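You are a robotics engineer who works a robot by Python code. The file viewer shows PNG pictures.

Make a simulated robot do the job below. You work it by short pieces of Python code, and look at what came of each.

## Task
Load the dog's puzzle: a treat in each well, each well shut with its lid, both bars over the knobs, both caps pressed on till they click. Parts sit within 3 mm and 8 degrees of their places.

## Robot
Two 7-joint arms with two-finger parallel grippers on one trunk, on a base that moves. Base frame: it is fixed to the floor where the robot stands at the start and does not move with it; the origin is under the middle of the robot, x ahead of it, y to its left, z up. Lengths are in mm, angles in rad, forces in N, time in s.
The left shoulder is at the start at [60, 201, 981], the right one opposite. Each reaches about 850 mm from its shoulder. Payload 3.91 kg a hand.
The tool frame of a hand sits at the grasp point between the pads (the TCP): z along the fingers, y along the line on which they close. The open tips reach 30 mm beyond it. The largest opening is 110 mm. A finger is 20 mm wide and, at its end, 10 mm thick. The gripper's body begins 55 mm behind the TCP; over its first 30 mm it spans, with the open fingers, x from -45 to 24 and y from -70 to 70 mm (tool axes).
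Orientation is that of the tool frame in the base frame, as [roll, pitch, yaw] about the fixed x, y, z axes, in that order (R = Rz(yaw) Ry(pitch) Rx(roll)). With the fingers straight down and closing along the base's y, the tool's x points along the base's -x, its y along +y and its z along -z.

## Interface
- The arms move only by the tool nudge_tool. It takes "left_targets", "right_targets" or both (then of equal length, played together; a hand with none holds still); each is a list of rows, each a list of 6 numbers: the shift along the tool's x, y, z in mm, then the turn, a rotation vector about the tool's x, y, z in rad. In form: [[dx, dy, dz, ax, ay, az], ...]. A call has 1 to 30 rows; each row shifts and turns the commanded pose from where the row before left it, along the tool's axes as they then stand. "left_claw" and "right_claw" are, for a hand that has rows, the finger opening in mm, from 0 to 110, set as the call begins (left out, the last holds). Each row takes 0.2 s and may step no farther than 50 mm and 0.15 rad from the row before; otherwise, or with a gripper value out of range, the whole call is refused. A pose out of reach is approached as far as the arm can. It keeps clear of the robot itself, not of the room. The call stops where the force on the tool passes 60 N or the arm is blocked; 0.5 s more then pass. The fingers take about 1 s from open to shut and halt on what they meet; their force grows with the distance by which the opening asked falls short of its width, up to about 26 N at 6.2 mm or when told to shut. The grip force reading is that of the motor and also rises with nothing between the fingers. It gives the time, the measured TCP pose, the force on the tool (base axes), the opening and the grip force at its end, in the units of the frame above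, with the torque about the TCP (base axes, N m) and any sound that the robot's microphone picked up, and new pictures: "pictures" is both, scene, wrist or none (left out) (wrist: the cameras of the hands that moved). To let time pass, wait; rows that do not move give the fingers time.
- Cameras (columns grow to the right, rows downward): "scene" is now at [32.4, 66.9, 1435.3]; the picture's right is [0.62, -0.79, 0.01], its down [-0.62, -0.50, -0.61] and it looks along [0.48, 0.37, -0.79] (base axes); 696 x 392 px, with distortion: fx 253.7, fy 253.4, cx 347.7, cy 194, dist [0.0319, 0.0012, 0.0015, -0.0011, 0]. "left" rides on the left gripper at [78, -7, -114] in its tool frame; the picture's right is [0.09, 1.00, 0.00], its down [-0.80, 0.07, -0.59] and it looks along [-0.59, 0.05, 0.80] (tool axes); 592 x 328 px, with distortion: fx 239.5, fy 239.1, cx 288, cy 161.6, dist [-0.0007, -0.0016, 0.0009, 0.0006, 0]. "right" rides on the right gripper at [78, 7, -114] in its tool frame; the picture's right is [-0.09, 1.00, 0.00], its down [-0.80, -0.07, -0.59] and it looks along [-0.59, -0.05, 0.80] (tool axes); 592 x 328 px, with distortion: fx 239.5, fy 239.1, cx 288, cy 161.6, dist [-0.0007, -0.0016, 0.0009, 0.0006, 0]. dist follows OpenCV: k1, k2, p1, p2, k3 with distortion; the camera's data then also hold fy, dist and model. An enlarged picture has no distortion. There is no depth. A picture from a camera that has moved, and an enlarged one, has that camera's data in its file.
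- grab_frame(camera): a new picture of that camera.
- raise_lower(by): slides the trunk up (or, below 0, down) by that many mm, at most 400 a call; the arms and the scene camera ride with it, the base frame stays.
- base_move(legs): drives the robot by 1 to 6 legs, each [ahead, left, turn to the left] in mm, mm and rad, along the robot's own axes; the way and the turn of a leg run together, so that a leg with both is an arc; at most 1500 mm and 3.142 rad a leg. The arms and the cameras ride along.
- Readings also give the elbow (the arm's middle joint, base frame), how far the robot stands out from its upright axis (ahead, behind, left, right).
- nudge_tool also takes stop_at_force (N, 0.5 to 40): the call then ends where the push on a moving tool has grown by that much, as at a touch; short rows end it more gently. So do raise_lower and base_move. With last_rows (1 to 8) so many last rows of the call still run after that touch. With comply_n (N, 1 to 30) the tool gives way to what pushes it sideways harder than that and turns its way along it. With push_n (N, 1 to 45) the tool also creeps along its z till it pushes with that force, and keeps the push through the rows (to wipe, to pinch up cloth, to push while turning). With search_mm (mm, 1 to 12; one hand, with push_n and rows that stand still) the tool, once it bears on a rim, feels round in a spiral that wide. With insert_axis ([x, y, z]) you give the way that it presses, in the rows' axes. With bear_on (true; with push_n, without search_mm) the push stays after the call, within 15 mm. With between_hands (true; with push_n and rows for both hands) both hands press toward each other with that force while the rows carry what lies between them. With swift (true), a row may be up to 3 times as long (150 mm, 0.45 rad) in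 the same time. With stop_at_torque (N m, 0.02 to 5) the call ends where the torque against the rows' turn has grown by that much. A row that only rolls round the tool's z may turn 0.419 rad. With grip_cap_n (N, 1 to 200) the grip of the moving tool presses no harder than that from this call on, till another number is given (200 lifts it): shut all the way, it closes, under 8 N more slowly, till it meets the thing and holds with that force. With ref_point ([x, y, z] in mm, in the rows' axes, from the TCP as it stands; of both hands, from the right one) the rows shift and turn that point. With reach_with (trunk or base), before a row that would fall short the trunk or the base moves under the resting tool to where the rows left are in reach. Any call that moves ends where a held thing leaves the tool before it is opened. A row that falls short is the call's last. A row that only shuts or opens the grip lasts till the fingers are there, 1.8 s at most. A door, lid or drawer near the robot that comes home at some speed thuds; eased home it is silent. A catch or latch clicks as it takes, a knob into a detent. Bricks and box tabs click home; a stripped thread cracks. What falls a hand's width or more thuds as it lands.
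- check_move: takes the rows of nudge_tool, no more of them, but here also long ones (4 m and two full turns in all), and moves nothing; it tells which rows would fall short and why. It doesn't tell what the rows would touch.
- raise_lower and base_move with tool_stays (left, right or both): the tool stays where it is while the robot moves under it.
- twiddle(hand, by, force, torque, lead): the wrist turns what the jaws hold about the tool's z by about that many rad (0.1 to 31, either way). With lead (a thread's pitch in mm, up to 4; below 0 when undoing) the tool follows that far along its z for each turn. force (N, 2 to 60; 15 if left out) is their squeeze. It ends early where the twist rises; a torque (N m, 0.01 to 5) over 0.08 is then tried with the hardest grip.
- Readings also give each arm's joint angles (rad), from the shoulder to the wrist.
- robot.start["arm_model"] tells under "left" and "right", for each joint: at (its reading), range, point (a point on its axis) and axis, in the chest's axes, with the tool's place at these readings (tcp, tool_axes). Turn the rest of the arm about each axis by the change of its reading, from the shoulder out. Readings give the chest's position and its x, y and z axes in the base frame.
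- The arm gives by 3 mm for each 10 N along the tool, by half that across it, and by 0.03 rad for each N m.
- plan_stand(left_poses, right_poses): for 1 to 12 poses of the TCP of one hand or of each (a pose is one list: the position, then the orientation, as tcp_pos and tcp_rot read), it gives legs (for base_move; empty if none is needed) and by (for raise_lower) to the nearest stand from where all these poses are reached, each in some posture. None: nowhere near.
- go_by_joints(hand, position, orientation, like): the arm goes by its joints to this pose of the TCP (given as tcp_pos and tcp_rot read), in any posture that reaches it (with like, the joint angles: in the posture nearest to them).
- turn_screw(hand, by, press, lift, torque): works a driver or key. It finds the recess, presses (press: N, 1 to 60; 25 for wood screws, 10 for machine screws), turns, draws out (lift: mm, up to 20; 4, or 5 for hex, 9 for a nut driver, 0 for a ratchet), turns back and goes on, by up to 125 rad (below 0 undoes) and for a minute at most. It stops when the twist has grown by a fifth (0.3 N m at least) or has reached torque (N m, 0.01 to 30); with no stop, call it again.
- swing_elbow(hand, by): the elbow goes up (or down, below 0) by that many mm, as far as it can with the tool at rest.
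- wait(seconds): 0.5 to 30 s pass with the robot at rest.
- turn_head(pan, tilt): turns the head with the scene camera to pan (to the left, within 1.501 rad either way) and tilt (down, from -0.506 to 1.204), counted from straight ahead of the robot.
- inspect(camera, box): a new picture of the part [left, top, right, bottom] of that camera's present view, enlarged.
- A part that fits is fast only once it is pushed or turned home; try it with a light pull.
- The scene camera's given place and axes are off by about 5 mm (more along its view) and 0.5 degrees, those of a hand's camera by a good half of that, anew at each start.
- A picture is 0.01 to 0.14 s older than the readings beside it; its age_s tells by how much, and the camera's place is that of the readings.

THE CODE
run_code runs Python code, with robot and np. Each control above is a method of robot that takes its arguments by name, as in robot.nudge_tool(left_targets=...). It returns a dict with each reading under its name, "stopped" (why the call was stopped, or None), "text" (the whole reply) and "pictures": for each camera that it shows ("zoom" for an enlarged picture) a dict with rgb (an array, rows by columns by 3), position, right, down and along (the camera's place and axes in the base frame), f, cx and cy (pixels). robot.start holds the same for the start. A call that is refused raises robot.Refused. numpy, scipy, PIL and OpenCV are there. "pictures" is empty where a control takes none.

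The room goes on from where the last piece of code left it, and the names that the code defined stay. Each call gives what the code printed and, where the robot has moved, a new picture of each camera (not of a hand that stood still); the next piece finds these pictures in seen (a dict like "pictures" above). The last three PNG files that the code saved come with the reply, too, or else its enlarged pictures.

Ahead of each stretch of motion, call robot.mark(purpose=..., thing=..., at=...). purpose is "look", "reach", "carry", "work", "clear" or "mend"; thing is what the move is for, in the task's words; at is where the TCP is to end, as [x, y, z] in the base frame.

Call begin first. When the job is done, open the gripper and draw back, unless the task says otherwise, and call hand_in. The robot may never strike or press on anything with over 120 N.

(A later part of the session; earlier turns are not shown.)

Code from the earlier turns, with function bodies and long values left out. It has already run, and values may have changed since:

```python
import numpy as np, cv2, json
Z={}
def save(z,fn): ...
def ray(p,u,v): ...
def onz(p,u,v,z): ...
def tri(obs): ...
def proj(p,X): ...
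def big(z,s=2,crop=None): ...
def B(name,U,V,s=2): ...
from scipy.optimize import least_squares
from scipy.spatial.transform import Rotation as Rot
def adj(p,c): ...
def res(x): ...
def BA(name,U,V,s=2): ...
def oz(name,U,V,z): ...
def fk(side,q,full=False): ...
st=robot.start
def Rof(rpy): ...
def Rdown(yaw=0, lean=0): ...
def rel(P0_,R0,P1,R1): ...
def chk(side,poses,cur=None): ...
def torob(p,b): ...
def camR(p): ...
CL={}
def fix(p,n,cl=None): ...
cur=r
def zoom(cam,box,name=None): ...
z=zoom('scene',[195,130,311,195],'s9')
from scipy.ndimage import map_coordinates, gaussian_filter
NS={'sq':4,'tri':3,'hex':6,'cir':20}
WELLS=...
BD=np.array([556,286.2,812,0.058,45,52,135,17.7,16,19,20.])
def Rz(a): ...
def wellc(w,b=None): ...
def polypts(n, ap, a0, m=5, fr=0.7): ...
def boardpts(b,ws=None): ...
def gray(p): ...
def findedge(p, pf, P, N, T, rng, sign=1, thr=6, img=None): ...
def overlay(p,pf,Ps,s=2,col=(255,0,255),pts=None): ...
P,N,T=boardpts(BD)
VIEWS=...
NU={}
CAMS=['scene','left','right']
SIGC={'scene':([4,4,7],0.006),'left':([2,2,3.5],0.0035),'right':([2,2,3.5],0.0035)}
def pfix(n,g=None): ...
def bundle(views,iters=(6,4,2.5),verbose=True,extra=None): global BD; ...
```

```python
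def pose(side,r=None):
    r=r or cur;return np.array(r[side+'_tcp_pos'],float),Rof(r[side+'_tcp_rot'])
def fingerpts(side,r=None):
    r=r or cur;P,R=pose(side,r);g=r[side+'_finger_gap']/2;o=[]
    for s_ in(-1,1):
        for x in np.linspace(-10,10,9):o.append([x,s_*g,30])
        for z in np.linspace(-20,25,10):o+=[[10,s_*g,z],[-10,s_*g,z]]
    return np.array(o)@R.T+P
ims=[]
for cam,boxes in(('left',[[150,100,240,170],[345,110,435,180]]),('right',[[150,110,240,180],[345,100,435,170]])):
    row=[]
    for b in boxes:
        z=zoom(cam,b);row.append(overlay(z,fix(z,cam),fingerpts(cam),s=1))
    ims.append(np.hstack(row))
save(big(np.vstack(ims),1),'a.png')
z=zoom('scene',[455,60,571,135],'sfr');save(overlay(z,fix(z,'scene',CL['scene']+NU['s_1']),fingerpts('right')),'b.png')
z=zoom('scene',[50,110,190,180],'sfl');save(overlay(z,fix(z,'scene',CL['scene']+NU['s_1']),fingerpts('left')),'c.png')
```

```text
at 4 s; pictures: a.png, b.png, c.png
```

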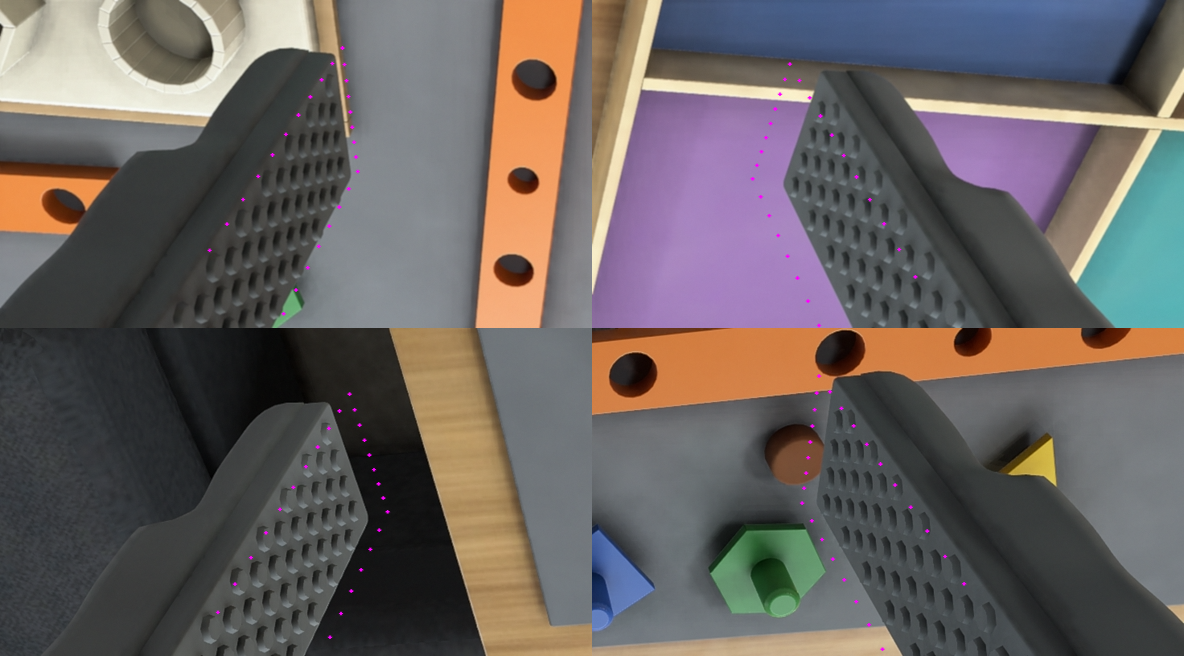

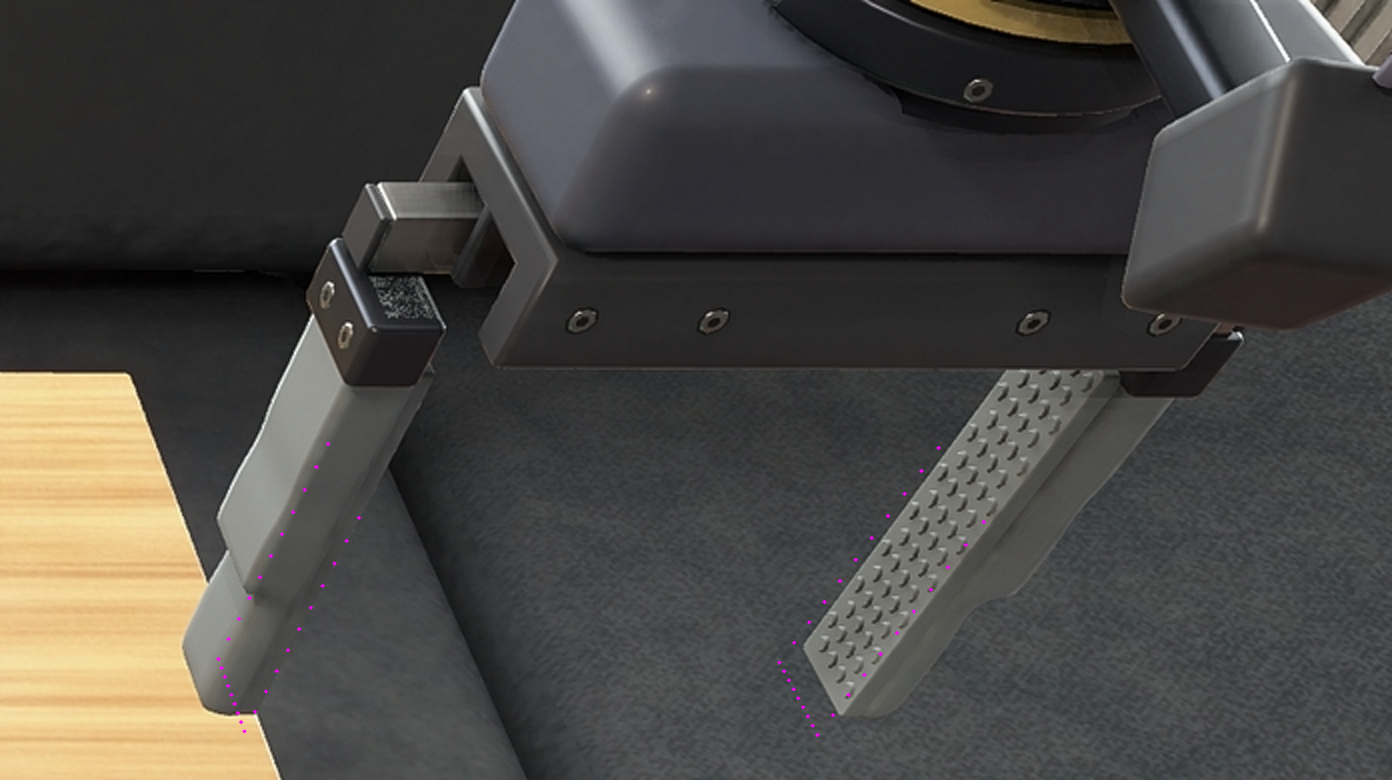

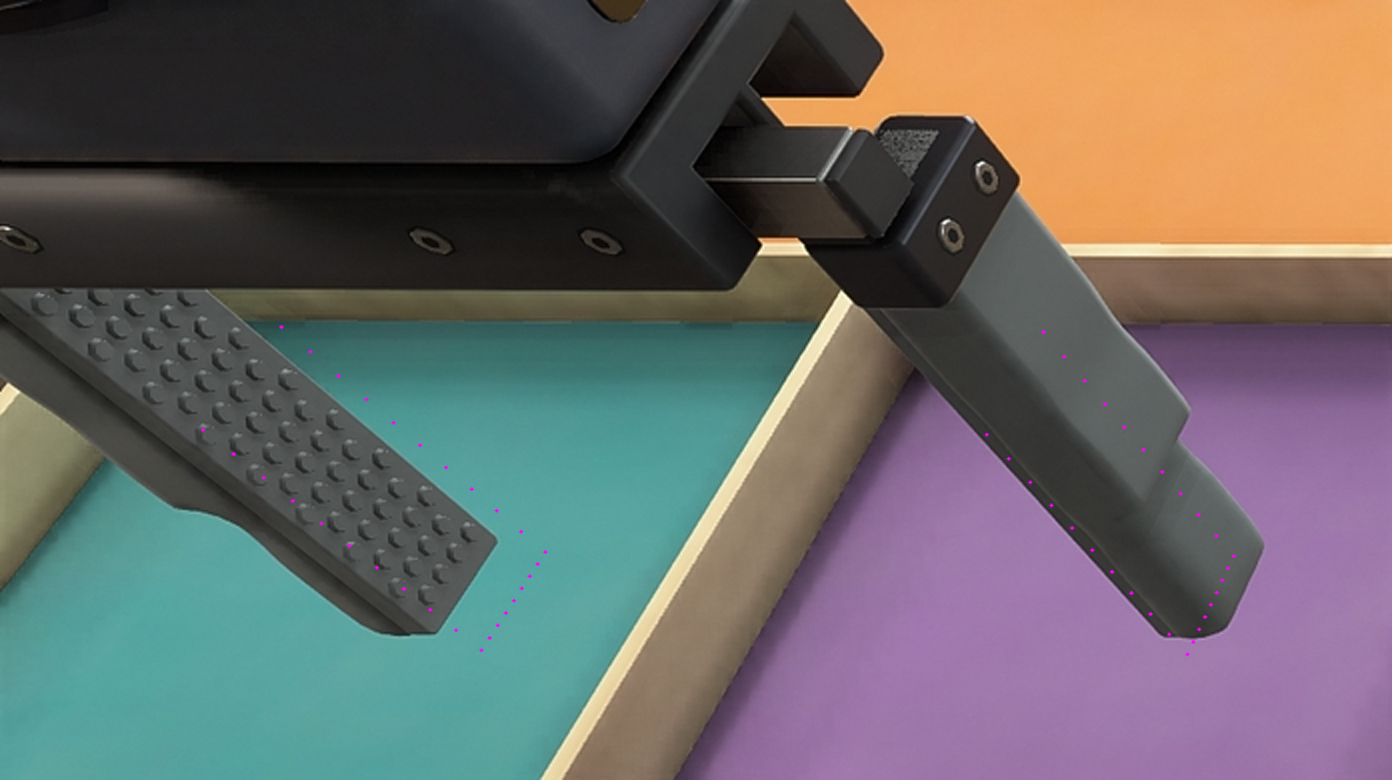

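```python
zoom('left',[150,100,240,170],'fl1');zoom('left',[345,110,435,180],'fl2');zoom('right',[150,110,240,180],'fr1');zoom('right',[345,100,435,170],'fr2')
FO=[('fl1','left',1,-1,334,55),('fl1','left',-1,-1,351,175),('fl2','left',1,1,229,71),('fl2','left',-1,1,192,185),
('fr1','right',1,-1,329,75),('fr1','right',-1,-1,368,192),('fr2','right',1,1,242,50),('fr2','right',-1,1,225,175),
('sfr','right',-1,-1,401.2,323.7),('sfr','right',1,-1,420.2,357.2),('sfl','left',-1,1,248.2,270.2),('sfl','left',1,1,218.2,316.2)]
cur1=cur
def fres(C,U,fp):
    o=[]
    for n,sd,sx,sy,u,v in FO:
        P,R=pose(sd,cur1);X=P+R@[sx*fp[0],sy*fp[1],fp[2]];p=Z[n]
        c=C[p['cam']]+(U['s_1'] if p['cam']=='scene' else 0)
        o.append((proj(fix(p,p['cam'],c),X)[0]-[u,v])/2.0)
    return np.concatenate(o)
FP=np.array([9.5,56,28.])
def extra(x,C,U):
    # finger size is solved linearly inside
    r0=fres(C,U,FP);J=np.stack([fres(C,U,FP+e)-r0 for e in np.eye(3)],1);d=np.linalg.lstsq(J,-r0,rcond=None)[0];extra.fp=FP+d
    return [r0+J@d,(x[4:11]-[46,52,135,18,16,19,20])/[0.02,0.02,0.02,0.1,0.1,0.1,0.1]]
bundle(VIEWS,iters=(2.5,),extra=extra);FP=extra.fp;print(FP);print((fres(CL,NU,FP)*2).round(1))
for w in WELLS:print(w,wellc(w).round(1))
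```

```text
board [557.9914 285.0662 811.137    0.0579  45.999   51.9983 134.9892  17.9241  15.9747  18.9515  19.942 ] 
 sd [0.4333 0.1939 1.7626 0.0006 0.0159 0.0142 0.0186 0.0183 0.0186 0.0203 0.0204]
scene [ 0.6977 -0.9306  3.9501  0.0042  0.0079 -0.0039] sd [0.6776 1.1524 1.4982 0.0008 0.0009 0.0007]
left [-1.762   1.038  -1.4733 -0.0001  0.0044  0.0007] sd [0.191  1.0437 1.4808 0.0008 0.0007 0.0007]
right [-1.0104 -0.0188  1.761   0.003  -0.0039  0.0039] sd [0.2021 1.0416 1.5202 0.0012 0.0009 0.0007]
l_0 [ 0.3722  0.1172  0.3394 -0.0005  0.0011 -0.    ]
l_1 [ 0.4339 -0.1113 -0.432   0.0005 -0.      0.    ]
r_0 [-0.1941 -0.3677  0.0214  0.0006 -0.0002 -0.0012]
r_1 [-0.4288  0.2621  0.0641 -0.0004 -0.0005  0.0008]
s_0 [ 0.246   0.0677 -0.0813  0.0001  0.0007  0.0001]
s_1 [-0.2421 -0.073   0.0885 -0.     -0.0006 -0.0001]
s1 145 0.09; s2 115 0.1; l1 118 0.13; l2 122 0.16; r1 66 0.09; s7 136 0.13; s8 139 0.13; l5 122 0.15; l6 171 0.16; r2 48 0.1; r3 54 0.1; 
[ 9.51773163 55.73395211 25.11664885]
[-0.4 -1.2 -1.7  0.4 -0.8  1.6 -2.7  0.1  0.3 -1.3  0.2 -3.   2.   2.8  1.2  2.7 -0.7 -0.4 -1.2  0.8  0.3 -0.5 -1.1  0.8]
N1 [504.3 417.2 811.1]
N2 [509.1 334.3 811.1]
N3 [515.1 230.5 811.1]
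N4 [519.9 147.6 811.1]
F1 [596.1 422.5 811.1]
F2 [600.9 339.6 811.1]
F3 [606.9 235.8 811.1]
F4 [611.7 153.  811.1]
at 4 s; pictures: 074_zoom.png, 075_zoom.png, 076_zoom.png
```

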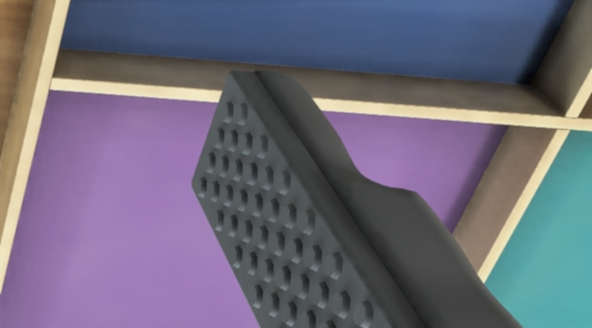

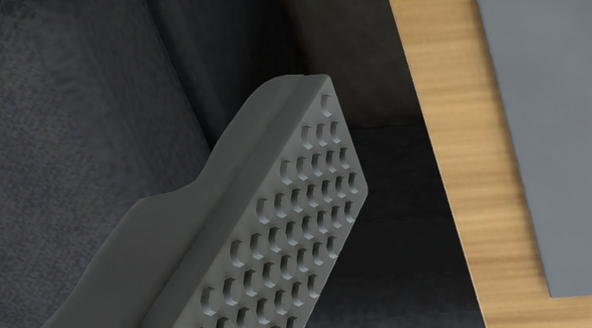

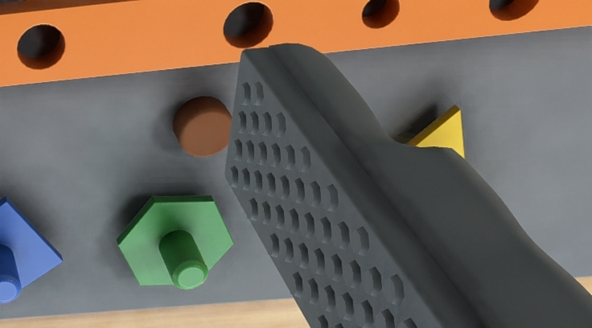

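```python
GRP={**{f's{i}':'s_0' for i in range(1,7)},**{f's{i}':'s_1' for i in range(7,14)},**{f'l{i}':'l_0' for i in range(1,5)},**{f'l{i}':'l_1' for i in range(5,10)},'r1':'r_0',**{f'r{i}':'r_1' for i in range(2,7)}}
def PF(n): return pfix(n,GRP.get(n))
def blob(n,X,kind,rad=20):
    p=Z[n];pf=PF(n);c=proj(pf,X)[0];H,W=p['rgb'].shape[:2]
    if (np.array(X)-pf['position'])@pf['along']<20 or not(0<c[0]<W and 0<c[1]<H):return None
    im=cv2.GaussianBlur(p['rgb'].astype(np.float32),(0,0),0.8);R_,G_,B_=im[...,0],im[...,1],im[...,2];S=im.sum(2)+15
    m={'treat':((R_-B_)/S>0.13)&(R_<185)&((R_-G_)/S>0.07),'cap':((B_-G_)/S>0.09)&((R_-G_)/S>0.03)}[kind]
    m=cv2.morphologyEx(m.astype(np.uint8),cv2.MORPH_OPEN,np.ones((3,3)))
    k,lab,stt,cen=cv2.connectedComponentsWithStats(m)
    if k<2:return None
    d=np.linalg.norm(cen[1:]-c,axis=1)+1e3*(stt[1:,4]<150);i=d.argmin()+1
    x,y,w,h,a=stt[i]
    if d[i-1]>rad or x==0 or y==0 or x+w>=W or y+h>=H:return None
    hull=cv2.convexHull(np.argwhere(lab==i)[:,::-1].astype(np.int32));M=cv2.moments(hull)
    if a<0.85*M['m00']:return None
    return M['m10']/M['m00'],M['m01']/M['m00']
TR={'T1':[456,600,779],'T2':[568,656,779],'T3':[704,638,779],'T4':[765,158,779],'T5':[856,-21,779],'T6':[659,62,779],
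'T7':onz(PF('s9'),256,131,779),'T8':onz(PF('s9'),235,60,779)}
CP_={'CL':[496,642,782],'CR':[543,-61,782]}
for D,kind in((TR,'treat'),(CP_,'cap')):
  for k,X in D.items():
    ob=[(n,blob(n,X,kind)) for n in GRP];ob=[(n,b) for n,b in ob if b]
    Xn,e=tri([(PF(n),*b) for n,b in ob]);print(k,Xn.round(1),[(n,ee) for (n,_),ee in zip(ob,e)],[tuple(onz(PF(n),*b,X[2]).round(1)[:2].tolist()) for n,b in ob])
save(big(Z['s10']),'a.png');save(big(Z['s11']),'b.png');save(big(Z['s13']),'c.png')
```

```text
T1 [456.4 599.8 779.4] [('s3', 0.3), ('s10', 0.0), ('l3', 0.4), ('l7', 0.2)] [(456.3, 599.9), (456.5, 600.1), (456.7, 600.5), (456.6, 599.6)]
T2 [569.4 656.6 777.7] [('s3', 0.0), ('s10', 0.0)] [(568.3, 655.4), (568.6, 655.8)]
T3 [710.7 641.1 776.2] [('s3', 1.1), ('s9', 0.9), ('l8', 0.9)] [(706.2, 637.6), (708.9, 640.4), (709.5, 640.5)]
T4 [766.  156.1 779. ] [('s4', 0.1), ('s5', 0.2), ('s11', 0.2), ('s12', 0.2), ('l9', 0.3), ('r5', 0.2)] [(766.0, 156.0), (765.9, 156.0), (765.9, 156.2), (765.9, 156.3), (766.4, 155.7), (766.3, 156.3)]
T5 [857.5 -23.9 778.6] [('s5', 0.2), ('r5', 0.2)] [(857.0, -24.1), (857.3, -23.7)]
T6 [657.5  60.6 779.4] [('s2', 0.2), ('s5', 0.4), ('s8', 0.2), ('s12', 0.2), ('s13', 0.1), ('r1', 0.3), ('r4', 0.3)] [(657.9, 60.4), (657.6, 60.2), (657.9, 60.6), (657.6, 60.5), (657.9, 60.5), (657.6, 61.1), (657.9, 60.8)]
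T7 [768.2 665.9 779.2] [('s9', 0.3), ('l8', 0.3)] [(768.0, 665.9), (768.7, 665.9)]
T8 [821.3 693.5 778.4] [('s9', 0.4), ('l8', 0.4)] [(821.2, 693.3), (820.1, 693.4)]
CL [497.5 643.4 779.2] [('s3', 0.4), ('s10', 0.1), ('l3', 0.5), ('l7', 0.4)] [(495.2, 640.6), (496.2, 641.8), (496.0, 642.2), (497.2, 643.1)]
CR [541.2 -61.6 780.1] [('s6', 0.4), ('s13', 0.1), ('l4', 0.2), ('r1', 0.2)] [(539.7, -61.6), (540.3, -60.5), (540.0, -59.6), (540.4, -62.3)]
at 4 s; pictures: a.png, b.png, c.png
```

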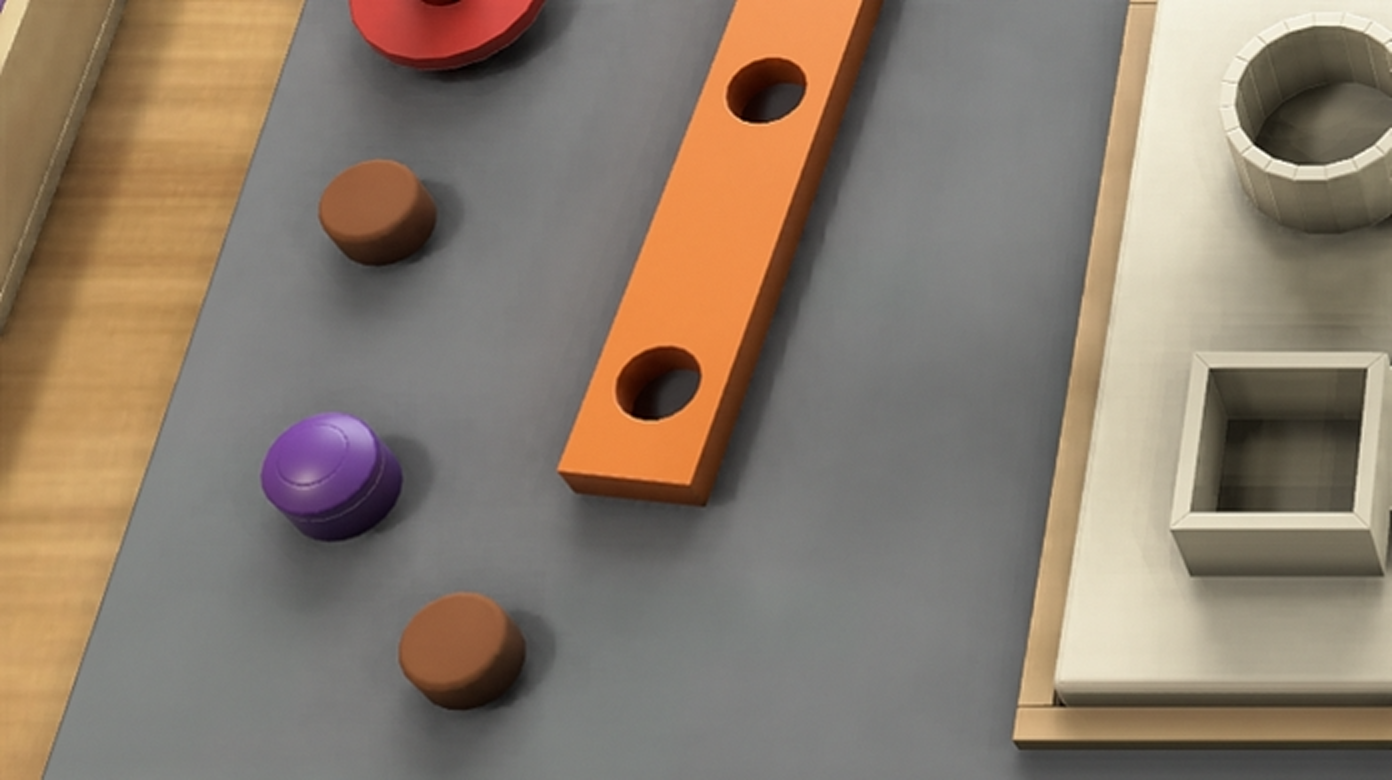

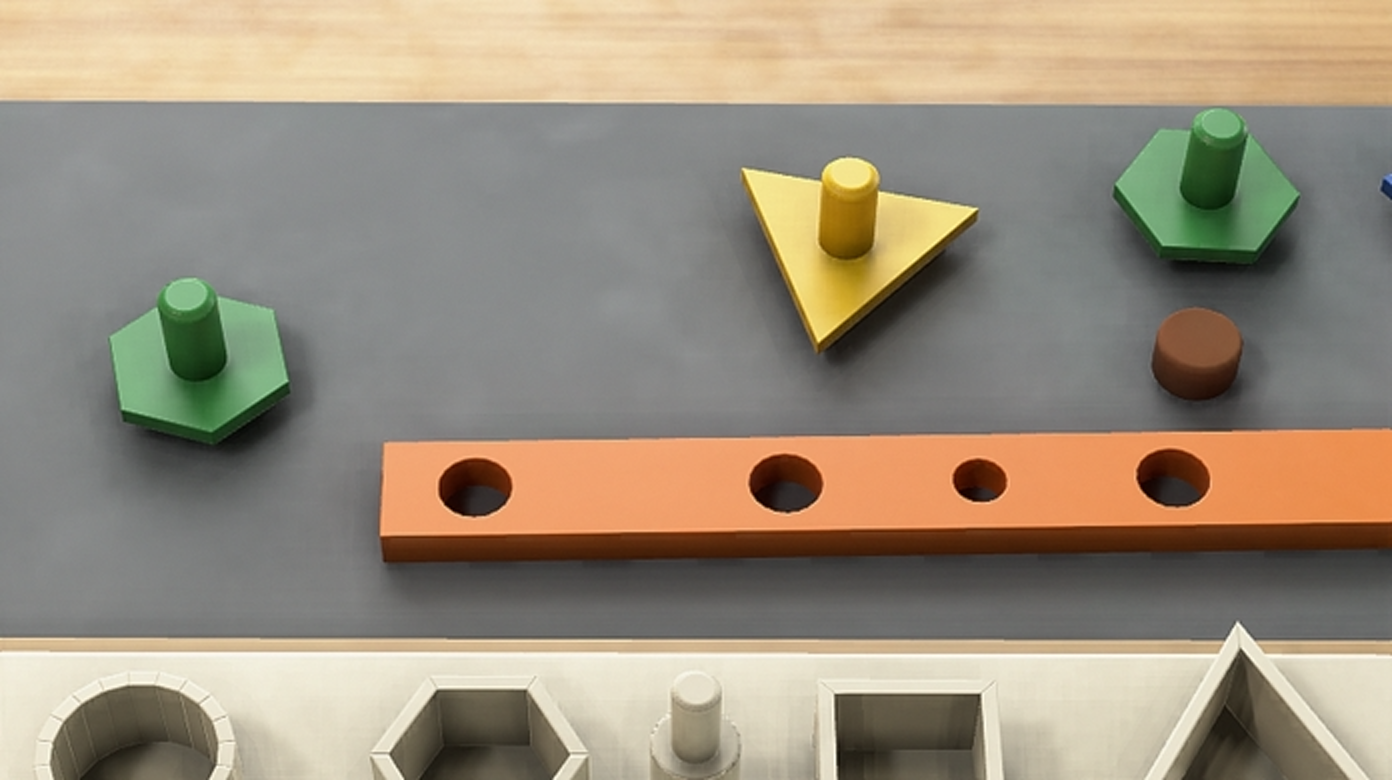

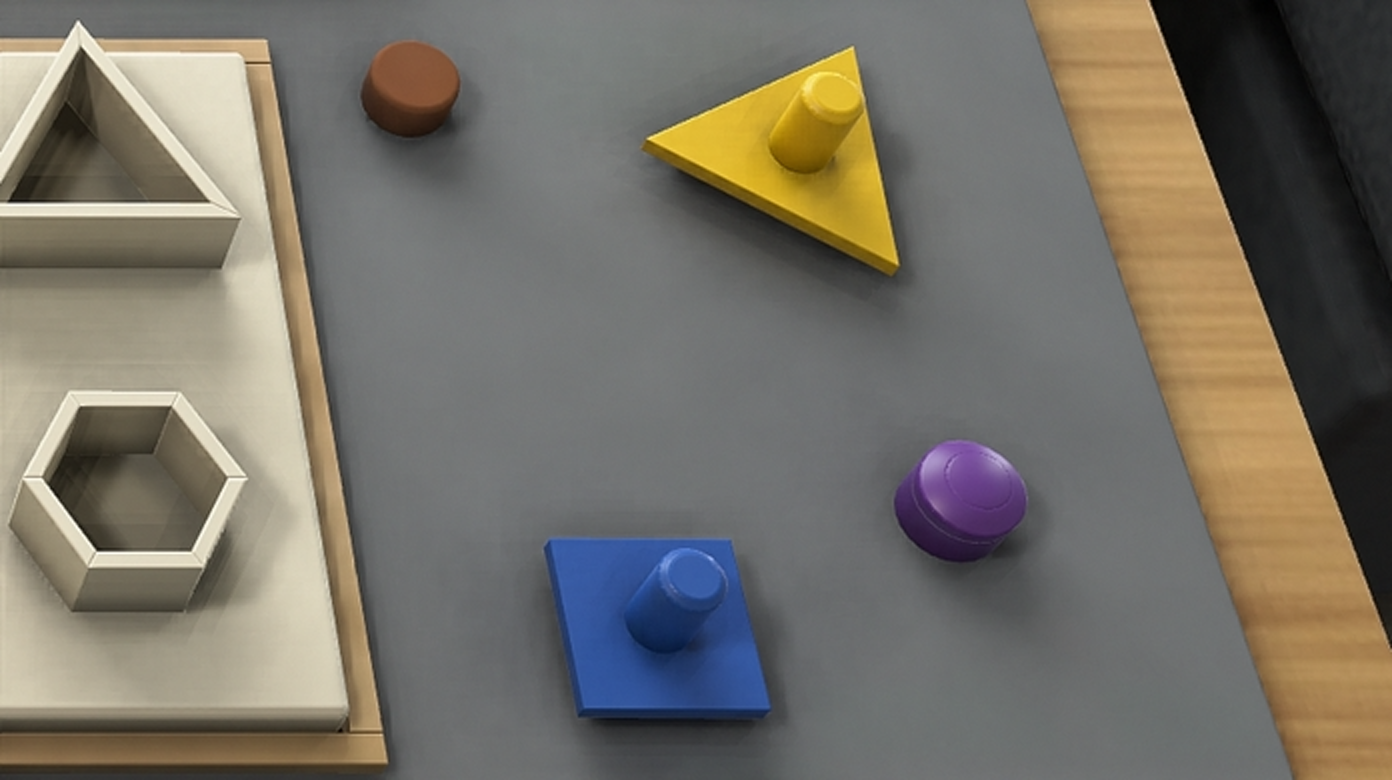

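```python
TR={'T1':[456.5,600,779],'T2':[568.6,655.8,779],'T3':[709.2,640.4,779],'T4':[765.9,156.1,779],'T5':[857.2,-23.9,779],'T6':[657.8,60.5,779],'T7':[768.3,665.9,779],'T8':[820.8,693.4,779]}
CP_={'CL':[497.2,643.0,779.7],'CR':[541.1,-61.6,779.7]}
def colimg(p,col):
    k='_c'+col
    if k not in p:
        im=cv2.GaussianBlur(p['rgb'].astype(np.float32),(0,0),0.6);R_,G_,B_=im[...,0],im[...,1],im[...,2];S=im.sum(2)+60
        p[k]=600*{'red':(R_-G_),'grn':(G_-(R_+B_)/2),'blu':(B_-R_),'yel':((R_+G_)/2-B_),'org':(R_-B_),'pur':((B_+R_)/2-G_)}[col]/S
    return p[k]
LAP={'sq':22,'tri':20,'hex':23,'cir':24};LCOL={'sq':'blu','tri':'yel','hex':'grn','cir':'red'}
def lidpts(s,x,cam,th=4.0,R=None):
    # x: cx,cy,ztop,yaw,apothem ; silhouette as seen from cam
    P,N,T=polypts(NS[s],x[4],x[3],{'sq':8,'tri':10,'hex':6,'cir':2}[s])
    R=np.eye(3) if R is None else R
    P=P@R.T+x[:3];N=N@R.T;T=T@R.T
    front=((cam-P)*N).sum(1)>0
    P=P-np.outer(front*th,R[:,2])
    return P,N,T
def rob(e): return np.sign(e)*np.sqrt(2*np.log1p(e**2/2))
def fitlid(s,x0,views,free=(0,1,2,3,4),rngs=(10,5,3),th=4.0):
    x=np.array(x0,float);free=list(free)
    for rng in rngs:
        obs=[]
        for p,pf in views:
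            P,N,T=lidpts(s,x,pf['position'],th)
            q,nn,ok=findedge(p,pf,P,N,T,rng,sign=-1,thr=7,img=colimg(p,LCOL[s]))
            if ok.sum()>5:obs.append((pf,q[ok],nn[ok],ok))
        def res(y):
            xx=x.copy();xx[free]=y
            return np.concatenate([rob(((proj(pf,lidpts(s,xx,pf['position'],th)[0][ok])-q)*nn).sum(1)/0.7) for pf,q,nn,ok in obs]+[(y-np.array(x0)[free])/10])
        r=least_squares(res,x[free],x_scale='jac');x[free]=r.x
    return x,len(r.fun),round(float(np.median(abs(r.fun))*0.7),2)
def ozz(n,U,V,z):
    _,u,v=B(n,U,V);return onz(PF(n),u,v,z)
def fromcorners(n,cs,z=783.5):
    X=np.array([ozz(n,*c,z) for c in cs]);c=X.mean(0);k=len(cs);a=np.arctan2(X[:,1]-c[1],X[:,0]-c[0])
    return [c[0],c[1],z,np.angle(np.exp(1j*k*a).mean())/k+np.pi/k]
LID={'grnL':('hex',fromcorners('s11',[(110,336),(122,409),(214,432),(289,383),(273,309),(185,288)])),
'yelF':('tri',fromcorners('s11',[(742,168),(979,209),(817,343)])),
'grnF':('hex',fromcorners('s11',[(1114,188),(1161,248),(1257,251),(1299,192),(1252,132),(1159,129)])),
'yelR':('tri',fromcorners('s13',[(645,140),(853,46),(900,265)])),
'bluR':('sq',fromcorners('s13',[(549,540),(731,541),(770,710),(581,710)])),
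'bluF':('sq',fromcorners('s5',[(508,177),(655,176),(712,288),(559,289)])),
'redL':('cir',list(ozz('s9',391,641,783.5))+[0]),
'redR':('cir',list(ozz('s5',877,519,783.5))+[0])}
allv=[(Z[n],PF(n)) for n in GRP]
LX={}
for k,(s_,x0) in LID.items():
    x,n_,e=fitlid(s_,x0+[LAP[s_]],allv,free=(0,1,2,4) if s_=='cir' else (0,1,2,3,4),rngs=(6,4,3));LX[k]=x;print(k,np.round(x0,2),x.round(3),n_,e)
def barpts(x,R=None):
    o=[[],[],[]];R=Rz(x[3]) if R is None else R
    for yy in(-135,-52,0,52,135):
        P,N,T=polypts(24,x[5] if yy==0 else x[4],0,1);o[0].append((P+[0,yy,0])@R.T+x[:3]);o[1].append(N@R.T);o[2].append(T@R.T)
    return [np.vstack(a) for a in o]
def fitgen(fn,x0,views,free,rngs=(6,4,3),sign=1,thr=8,img=None):
    x=np.array(x0,float);free=list(free)
    for rng in rngs:
        obs=[]
        for p,pf in views:
            P,N,T=fn(x);q,nn,ok=findedge(p,pf,P,N,T,rng,sign=sign,thr=thr,img=img(p) if img else None)
            if ok.sum()>5:obs.append((pf,q[ok],nn[ok],ok))
        def res(y):
            xx=x.copy();xx[free]=y;P=fn(xx)[0]
            return np.concatenate([rob(((proj(pf,P[ok])-q)*nn).sum(1)/0.7) for pf,q,nn,ok in obs]+[(y-np.array(x0)[free])/10])
        r=least_squares(res,x[free],x_scale='jac');x[free]=r.x
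    return x,len(r.fun),round(float(np.median(abs(r.fun))*0.7),2)
a,b=ozz('s11',475,487,781),ozz('s11',980,481,781);xF=[*b,np.arctan2((a-b)[1],(a-b)[0])-np.pi/2,10,7.5]
a,b=ozz('s9',909,203,781),ozz('s9',769,584,781);xL=[*b,np.arctan2((a-b)[1],(a-b)[0])-np.pi/2,10,7.5]
BX={}
for k,x0 in(('barF',xF),('barL',xL)):
    x,n_,e=fitgen(barpts,x0,allv,range(6));BX[k]=x;print(k,np.round(x0,3),x.round(3),n_,e)
def T2(obs): 
    X,e=tri([(PF(n),*B(n,U,V)[1:]) for n,U,V in obs]);return X.round(1),e
print('postN',T2([('s1',793,507),('l1',185,356),('s7',1008,438),('l5',78,199)]))
print('postF',T2([('s1',968,290),('l1',207,620),('s7',1007,88),('l5',229,530)]))
print('knob blu',T2([('s6',414,464),('l4',602,213),('r1',578,242),('s13',695,575)]))
print('cap top',T2([('s6',803,586),('r1',244,369),('s13',978,479)]))
print('barF corner top/bot',T2([('s4',291,409),('s11',380,536)]),T2([('s4',286,437),('s11',384,562)]))
print('sq well bottom',T2([('s1',225,426),('l1',779,193),('s7',314,635)]),'floor',T2([('s1',324,349),('s7',352,478)]))
def width(n,U1,U2,V,X): 
    pf=PF(n);return abs(U2-U1)/2*((np.array(X)-pf['position'])@pf['along'])/pf['f']
print('treat',width('s11',1153,1242,355,TR['T4']),'knob',width('s11',820,876,215,[795,255,797]),'post',width('s7',983,1034,470,[512,282,828]),width('s7',960,1056,495,[512,282,815]))
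```

```text
grnL [743.11 431.26 783.5    0.8 ] [742.845 431.597 783.616   0.799  23.379] 151 0.24
yelF [798.46 254.94 783.5    1.92] [798.717 254.906 783.659   1.928  20.68 ] 102 0.34
grnF [823.87 151.96 783.5    0.01] [824.135 152.088 783.823  -0.014  23.282] 206 0.44
yelR [641.41 -38.68 783.5    0.51] [641.349 -38.77  782.963   0.507  20.629] 142 0.31
bluR [502.36  19.24 783.5    0.05] [502.459  19.243 783.923   0.053  22.194] 136 0.21
bluF [829.07  69.54 783.5    0.69] [829.267  70.008 783.689   0.699  22.346] 124 0.48
redL [634.7  656.69 783.5    0.  ] [635.337 657.705 782.751   0.     24.044] 137 0.36
redR [771.22 -23.84 783.5    0.  ] [771.856 -23.562 782.547   0.     24.178] 123 0.41
barF [715.569 216.545 781.      0.076  10.      7.5  ] [713.869 216.926 783.828   0.079   9.767   7.18 ] 631 0.21
barL [660.195 565.818 781.     -1.624  10.      7.5  ] [658.567 564.746 783.657  -1.626   9.717   7.094] 450 0.25
postN (array([512.8, 282.7, 838.6]), [0.5, 0.2, 0.2, 0.3])
postF (array([604.2, 287.9, 838.4]), [0.4, 0.1, 0.4, 0.1])
knob blu (array([502.4,  19.7, 810.1]), [0.1, 0.3, 0.3, 0.5])
cap top (array([541.7, -61.6, 791.4]), [0.2, 0.0, 0.2])
barF corner top/bot (array([686.1, 375. , 782.8]), [0.1, 0.1]) (array([685.7, 374.7, 772. ]), [0.2, 0.2])
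sq well bottom (array([480.8, 437.8, 786.6]), [0.0, 0.1, 0.1]) floor (array([522.7, 436.7, 783.1]), [0.2, 0.2])
treat 24.737423197318392 knob 15.618551099732594 post 11.191099759502976 21.409736155029023
at 4 s; pictures: none, as the robot has not moved
```

```python
print('tray wall',T2([('s3',0,437),('s3',0,437)]) if 0 else '', 'foot',ozz('s9',305,30,768).round(),ozz('s9',150,430,768).round(),ozz('s10',5,318,768).round())
print('tray top inner corner',T2([('s3',366,172),('s3',366,172)]) if 0 else '',tri([(fix(st['pictures']['left'],'left'),*a) for a in[(476,105)]]+[(fix(seen['left'],'left'),358,17)]))
YB=float(BD[3]);TIP=25.1
def rounded(pts,rad):
    pts=[np.array(p,float) for p in pts];pts=[p for i,p in enumerate(pts) if i==0 or np.linalg.norm(p-pts[i-1])>1e-3];o=[pts[0]]
    for i in range(1,len(pts)-1):
        a,b,c=pts[i-1:i+2];la,lc=np.linalg.norm(b-a),np.linalg.norm(c-b)
        ra=min(rad,la*(0.7 if i==1 else 0.5));rc=min(rad,lc*(0.7 if i==len(pts)-2 else 0.5))
        p0=b+(a-b)/la*ra;p2=b+(c-b)/lc*rc
        o+=[(1-t)**2*p0+2*t*(1-t)*b+t*t*p2 for t in np.linspace(0,1,12)]
    o.append(pts[-1]);return np.array(o)
def plan(side,pts,R1=None,v=42,rad=60,rwin=(0.12,0.88),start=None,v0=9,v1=5,acc=14):
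    P0_,R0=start or pose(side);R1=R0 if R1 is None else R1
    C=rounded([P0_]+list(pts),rad);s=np.r_[0,np.cumsum(np.linalg.norm(np.diff(C,axis=0),axis=1))];Ltot=max(s[-1],1e-6)
    rv=Rot.from_matrix(R0.T@R1).as_rotvec();ang=np.linalg.norm(rv)
    if ang>0.02:v=min(v,0.135*Ltot*(rwin[1]-rwin[0])/ang/1.5)
    n=1
    while True:
        stp=np.array([min(v,v0+acc*i,v1+acc*(n-1-i)) for i in range(n)],float)
        if stp.sum()>=Ltot:break
        n+=1
    ss=np.cumsum(stp)/stp.sum()*Ltot;rows=[];Pp,Rp=P0_,R0;poses=[]
    for a in ss:
        P=np.array([np.interp(a,s,C[:,k]) for k in range(3)]);f=np.clip((a/Ltot-rwin[0])/(rwin[1]-rwin[0]),0,1);f=f*f*(3-2*f)
        R=R0@Rot.from_rotvec(rv*f).as_matrix();rows.append([float(b) for b in rel(Pp,Rp,P,R)]);Pp,Rp=P,R;poses.append((P,R))
    return rows,poses
def show(side,r,tgt=None,R=None):
    P,Rm=pose(side,r);s=f"{side} t={r['t']} pos={P} gap={r[side+'_finger_gap']} grip={r[side+'_grasp_force']} F={r[side+'_contact_force']} stop={r['stopped']}"
    if tgt is not None:s+=f' err={(P-tgt).round(1)}'
    if R is not None:s+=f' rerr={Rot.from_matrix(Rm@R.T).as_rotvec().round(3)}'
    ex=[l for l in r['text'].split('\n') if not any(l.startswith(k) for k in('t:','left_','right_','trunk travel','robot x','stands out','chest','head pan'))]
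    print(s,*ex)
def go(side,pts,R1=None,claw=None,pk={},**kw):
    global cur
    rows,poses=plan(side,pts,R1,**pk)
    a={side+'_targets':rows}
    if claw is not None:a[side+'_claw']=claw
    cur=robot.nudge_tool(**a,**kw);show(side,cur,poses[-1][0],poses[-1][1]);return cur
def grip(side,claw,n=1,**kw):
    global cur
    cur=robot.nudge_tool(**{side+'_targets':[[0]*6]*n,side+'_claw':claw},**kw);show(side,cur);return cur
def mark(p,t,at): robot.mark(purpose=p,thing=t,at=[round(float(a),1) for a in at])
def up(p,z): return np.array([p[0],p[1],z],float)
ZT=804.0
mark('reach','treat',up(TR['T1'],ZT))
go('left',[up(TR['T1'],930),up(TR['T1'],845)],Rdown(YB),claw=44)
```

```text
tray wall  foot [866. 761. 768.] [711. 754. 768.] [540. 743. 768.]
tray top inner corner  (array([405.54514171, 742.8366603 , 767.00162126]), [0.0, 0.0])
left t=6.7 pos=[456.2 601.6 845.7] gap=44.0 grip=0.0 F=[0.0, -0.1, 0.3] stop=None err=[-0.3  1.6  0.7] rerr=[ 0.001  0.003 -0.003] left joints allow a turn about the tool's z of: [3.142, -4.538]
at 7 s; pictures: scene, left
```

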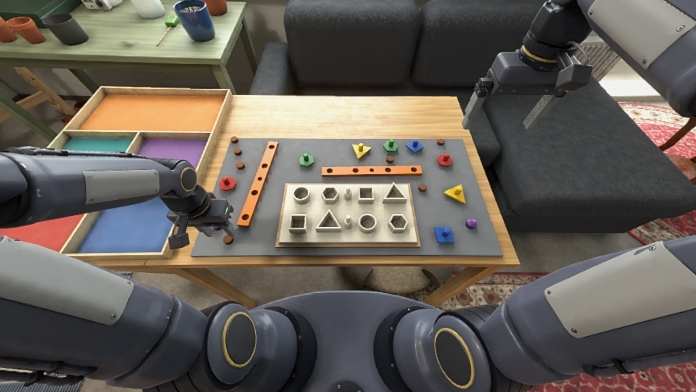

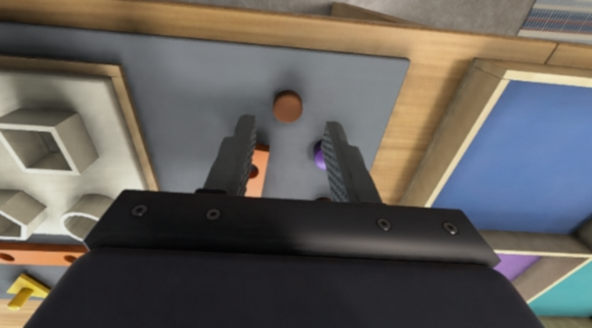

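```python
def zoomat(cam,X,half,name=None,ref=None):
    p=ref or robot.grab_frame(camera=cam)['pictures'][cam]
    c=proj(fix(p,cam),X).mean(0);H,W=p['rgb'].shape[:2];hh=half*H/W
    x0=np.clip(c[0]-half,0,W-2*half);y0=np.clip(c[1]-hh,0,H-2*hh)
    return zoom(cam,[x0,y0,x0+2*half,y0+2*hh],name)
z=zoom('left',[220,75,360,175],'l10');zoom('left',[0,95,150,235],'l11')
b=blob('l10',TR['T1'],'treat',40);print(onz(PF('l10'),*b,779).round(1),TR['T1'])
save(overlay(z,PF('l10'),np.vstack([polypts(20,12,0,1)[0]+up(TR['T1'],786),polypts(20,12,0,1)[0]+up(TR['T1'],772)])),'a.png')
save(overlay(Z['l11'],PF('l11'),boardpts(BD)[0]),'b.png')
print(cur['text'])
```

```text
[457.  600.2 779. ] [456.5, 600, 779]
t: 6.7
left_tcp_pos: [456.2, 601.6, 845.7]
left_tcp_rot: [3.14, -0.003, -3.087]
left_contact_force: [0.0, -0.1, 0.3]
left_ft_torque: [0.0, -0.04, -0.02]
left_finger_gap: 44.0
left_grasp_force: 0.0
left_joint angles: [0.222, 0.171, -0.094, 2.224, -0.504, 0.703, 0.068]
left_elbow: [254.2, 603.8, 1292.9]
right_tcp_pos: [607.9, -1.7, 1101.2]
right_tcp_rot: [-3.141, 0.001, -3.087]
right_contact_force: [-0.2, 0.2, -0.3]
right_ft_torque: [0.0, 0.02, -0.02]
right_finger_gap: 110.1
right_grasp_force: 0.0
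right_joint angles: [-0.175, 0.182, -0.138, 1.375, -0.328, 1.599, 0.031]
right_elbow: [296.6, -31.7, 1299.6]
left joints allow a turn about the tool's z of: [3.142, -4.538]
trunk travel left (down, up): [-425.0, 165.0]
robot x, y, heading: [161.0, 270.2, 0.057]
stands out: [478.0, 287.0, 396.0, 366.0]
chest position: [159.8, 269.9, 981.6]
chest axes: [[0.9984, 0.0559, -0.0013], [-0.0559, 0.9984, -0.0001], [0.0013, 0.0001, 1.0]]
head pan, tilt: [-0.002, 1.0]
at 7 s; pictures: a.png, b.png
```

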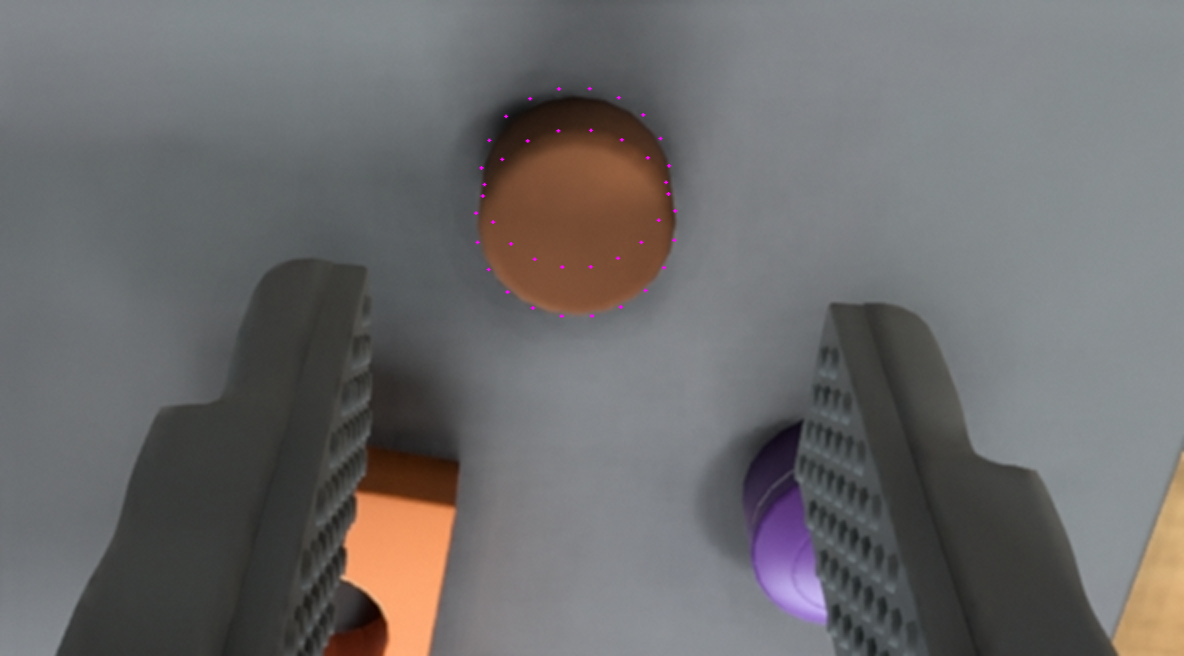

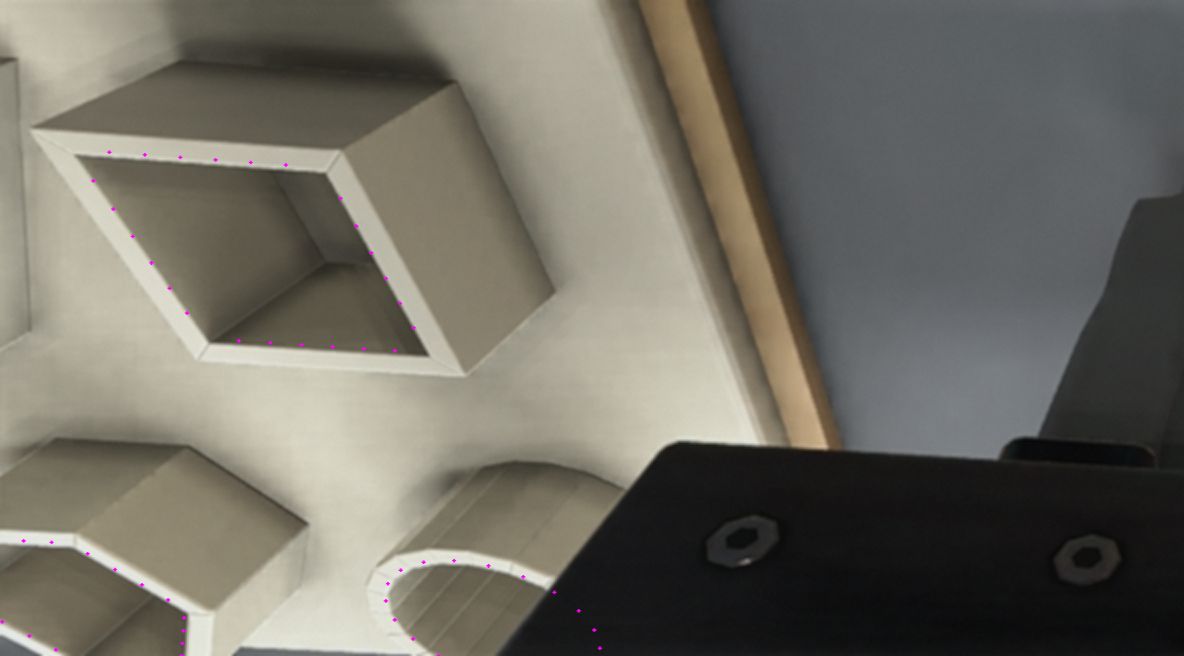

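```python
GRP['l10']='l_2';GRP['l11']='l_2';VIEWS.append(('l11','l_2'))
go('left',[up([456.8,600.1],ZT)],Rdown(YB))
mark('work','treat',up(TR['T1'],ZT))
grip('left',20.5)
zoom('left',[220,85,360,185],'g1');save(big(Z['g1']),'a.png')
```

```text
left t=7.7 pos=[455.7 600.2 804.8] gap=44.0 grip=0.0 F=[-0.7, -0.3, 0.0] stop=None err=[-1.1  0.1  0.8] rerr=[-0.    -0.004  0.008] left joints allow a turn about the tool's z of: [3.491, -4.538]
left t=8.7 pos=[455.4 600.2 805.2] gap=22.3 grip=7.0 F=[1.0, -0.1, 0.5] stop=None left joints allow a turn about the tool's z of: [3.491, -4.538]
at 9 s; pictures: scene, left, a.png
```

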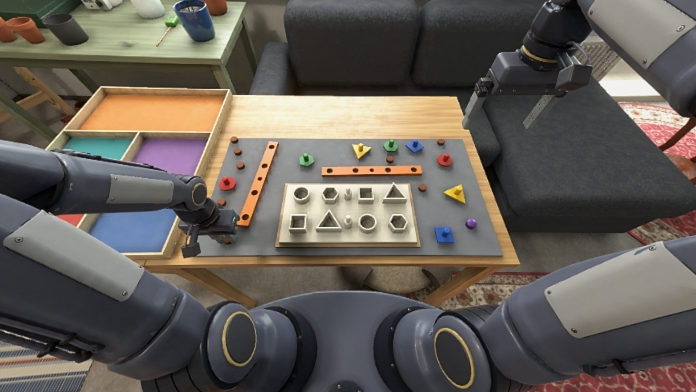

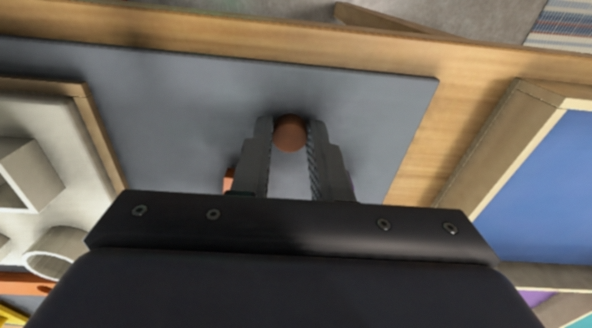

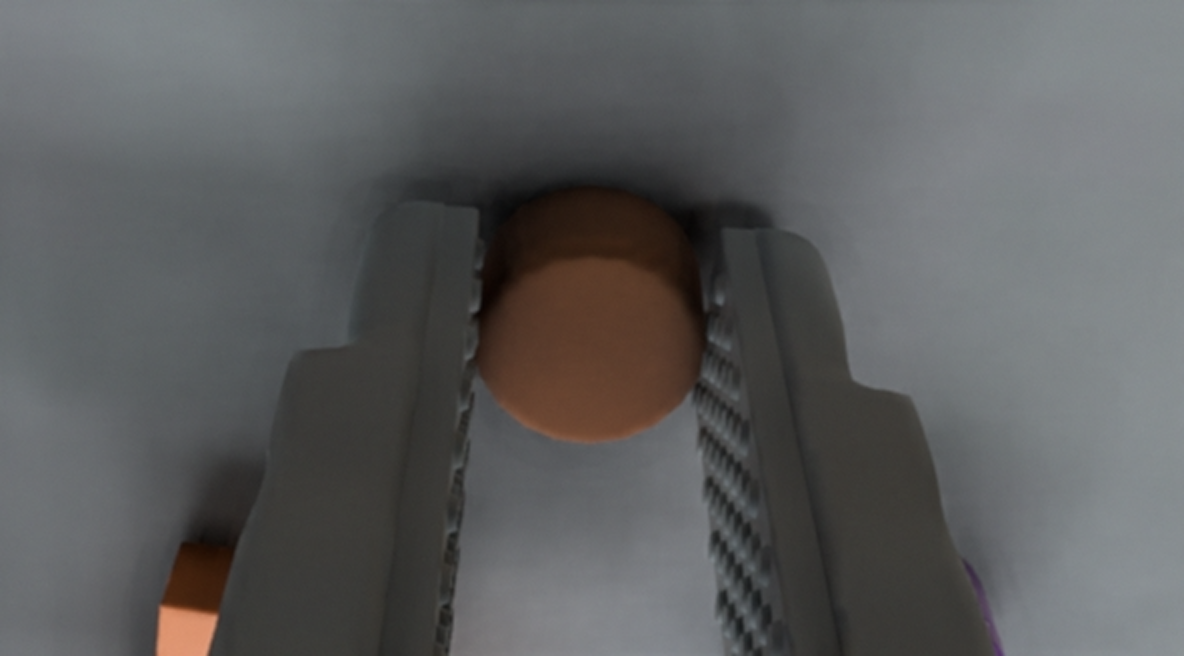

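```python
w=wellc('N1')-[1.4,0,0]
mark('carry','treat',up(w,838))
go('left',[up(pose('left')[0],880),up(w,880),up(w,848)],Rdown(YB),pk=dict(rad=45))
zoom('left',[220,85,360,185],'g1');save(overlay(Z['g1'],PF('g1'),boardpts(BD)[0]),'a.png')
```

```text
left t=10.9 pos=[504.  415.8 847. ] gap=22.3 grip=7.8 F=[0.0, 0.2, 0.6] stop=None err=[ 1.1 -1.4 -1. ] rerr=[-0.002 -0.001 -0.001] left joints allow a turn about the tool's z of: [4.363, -3.84]
at 11 s; pictures: scene, left, a.png
```

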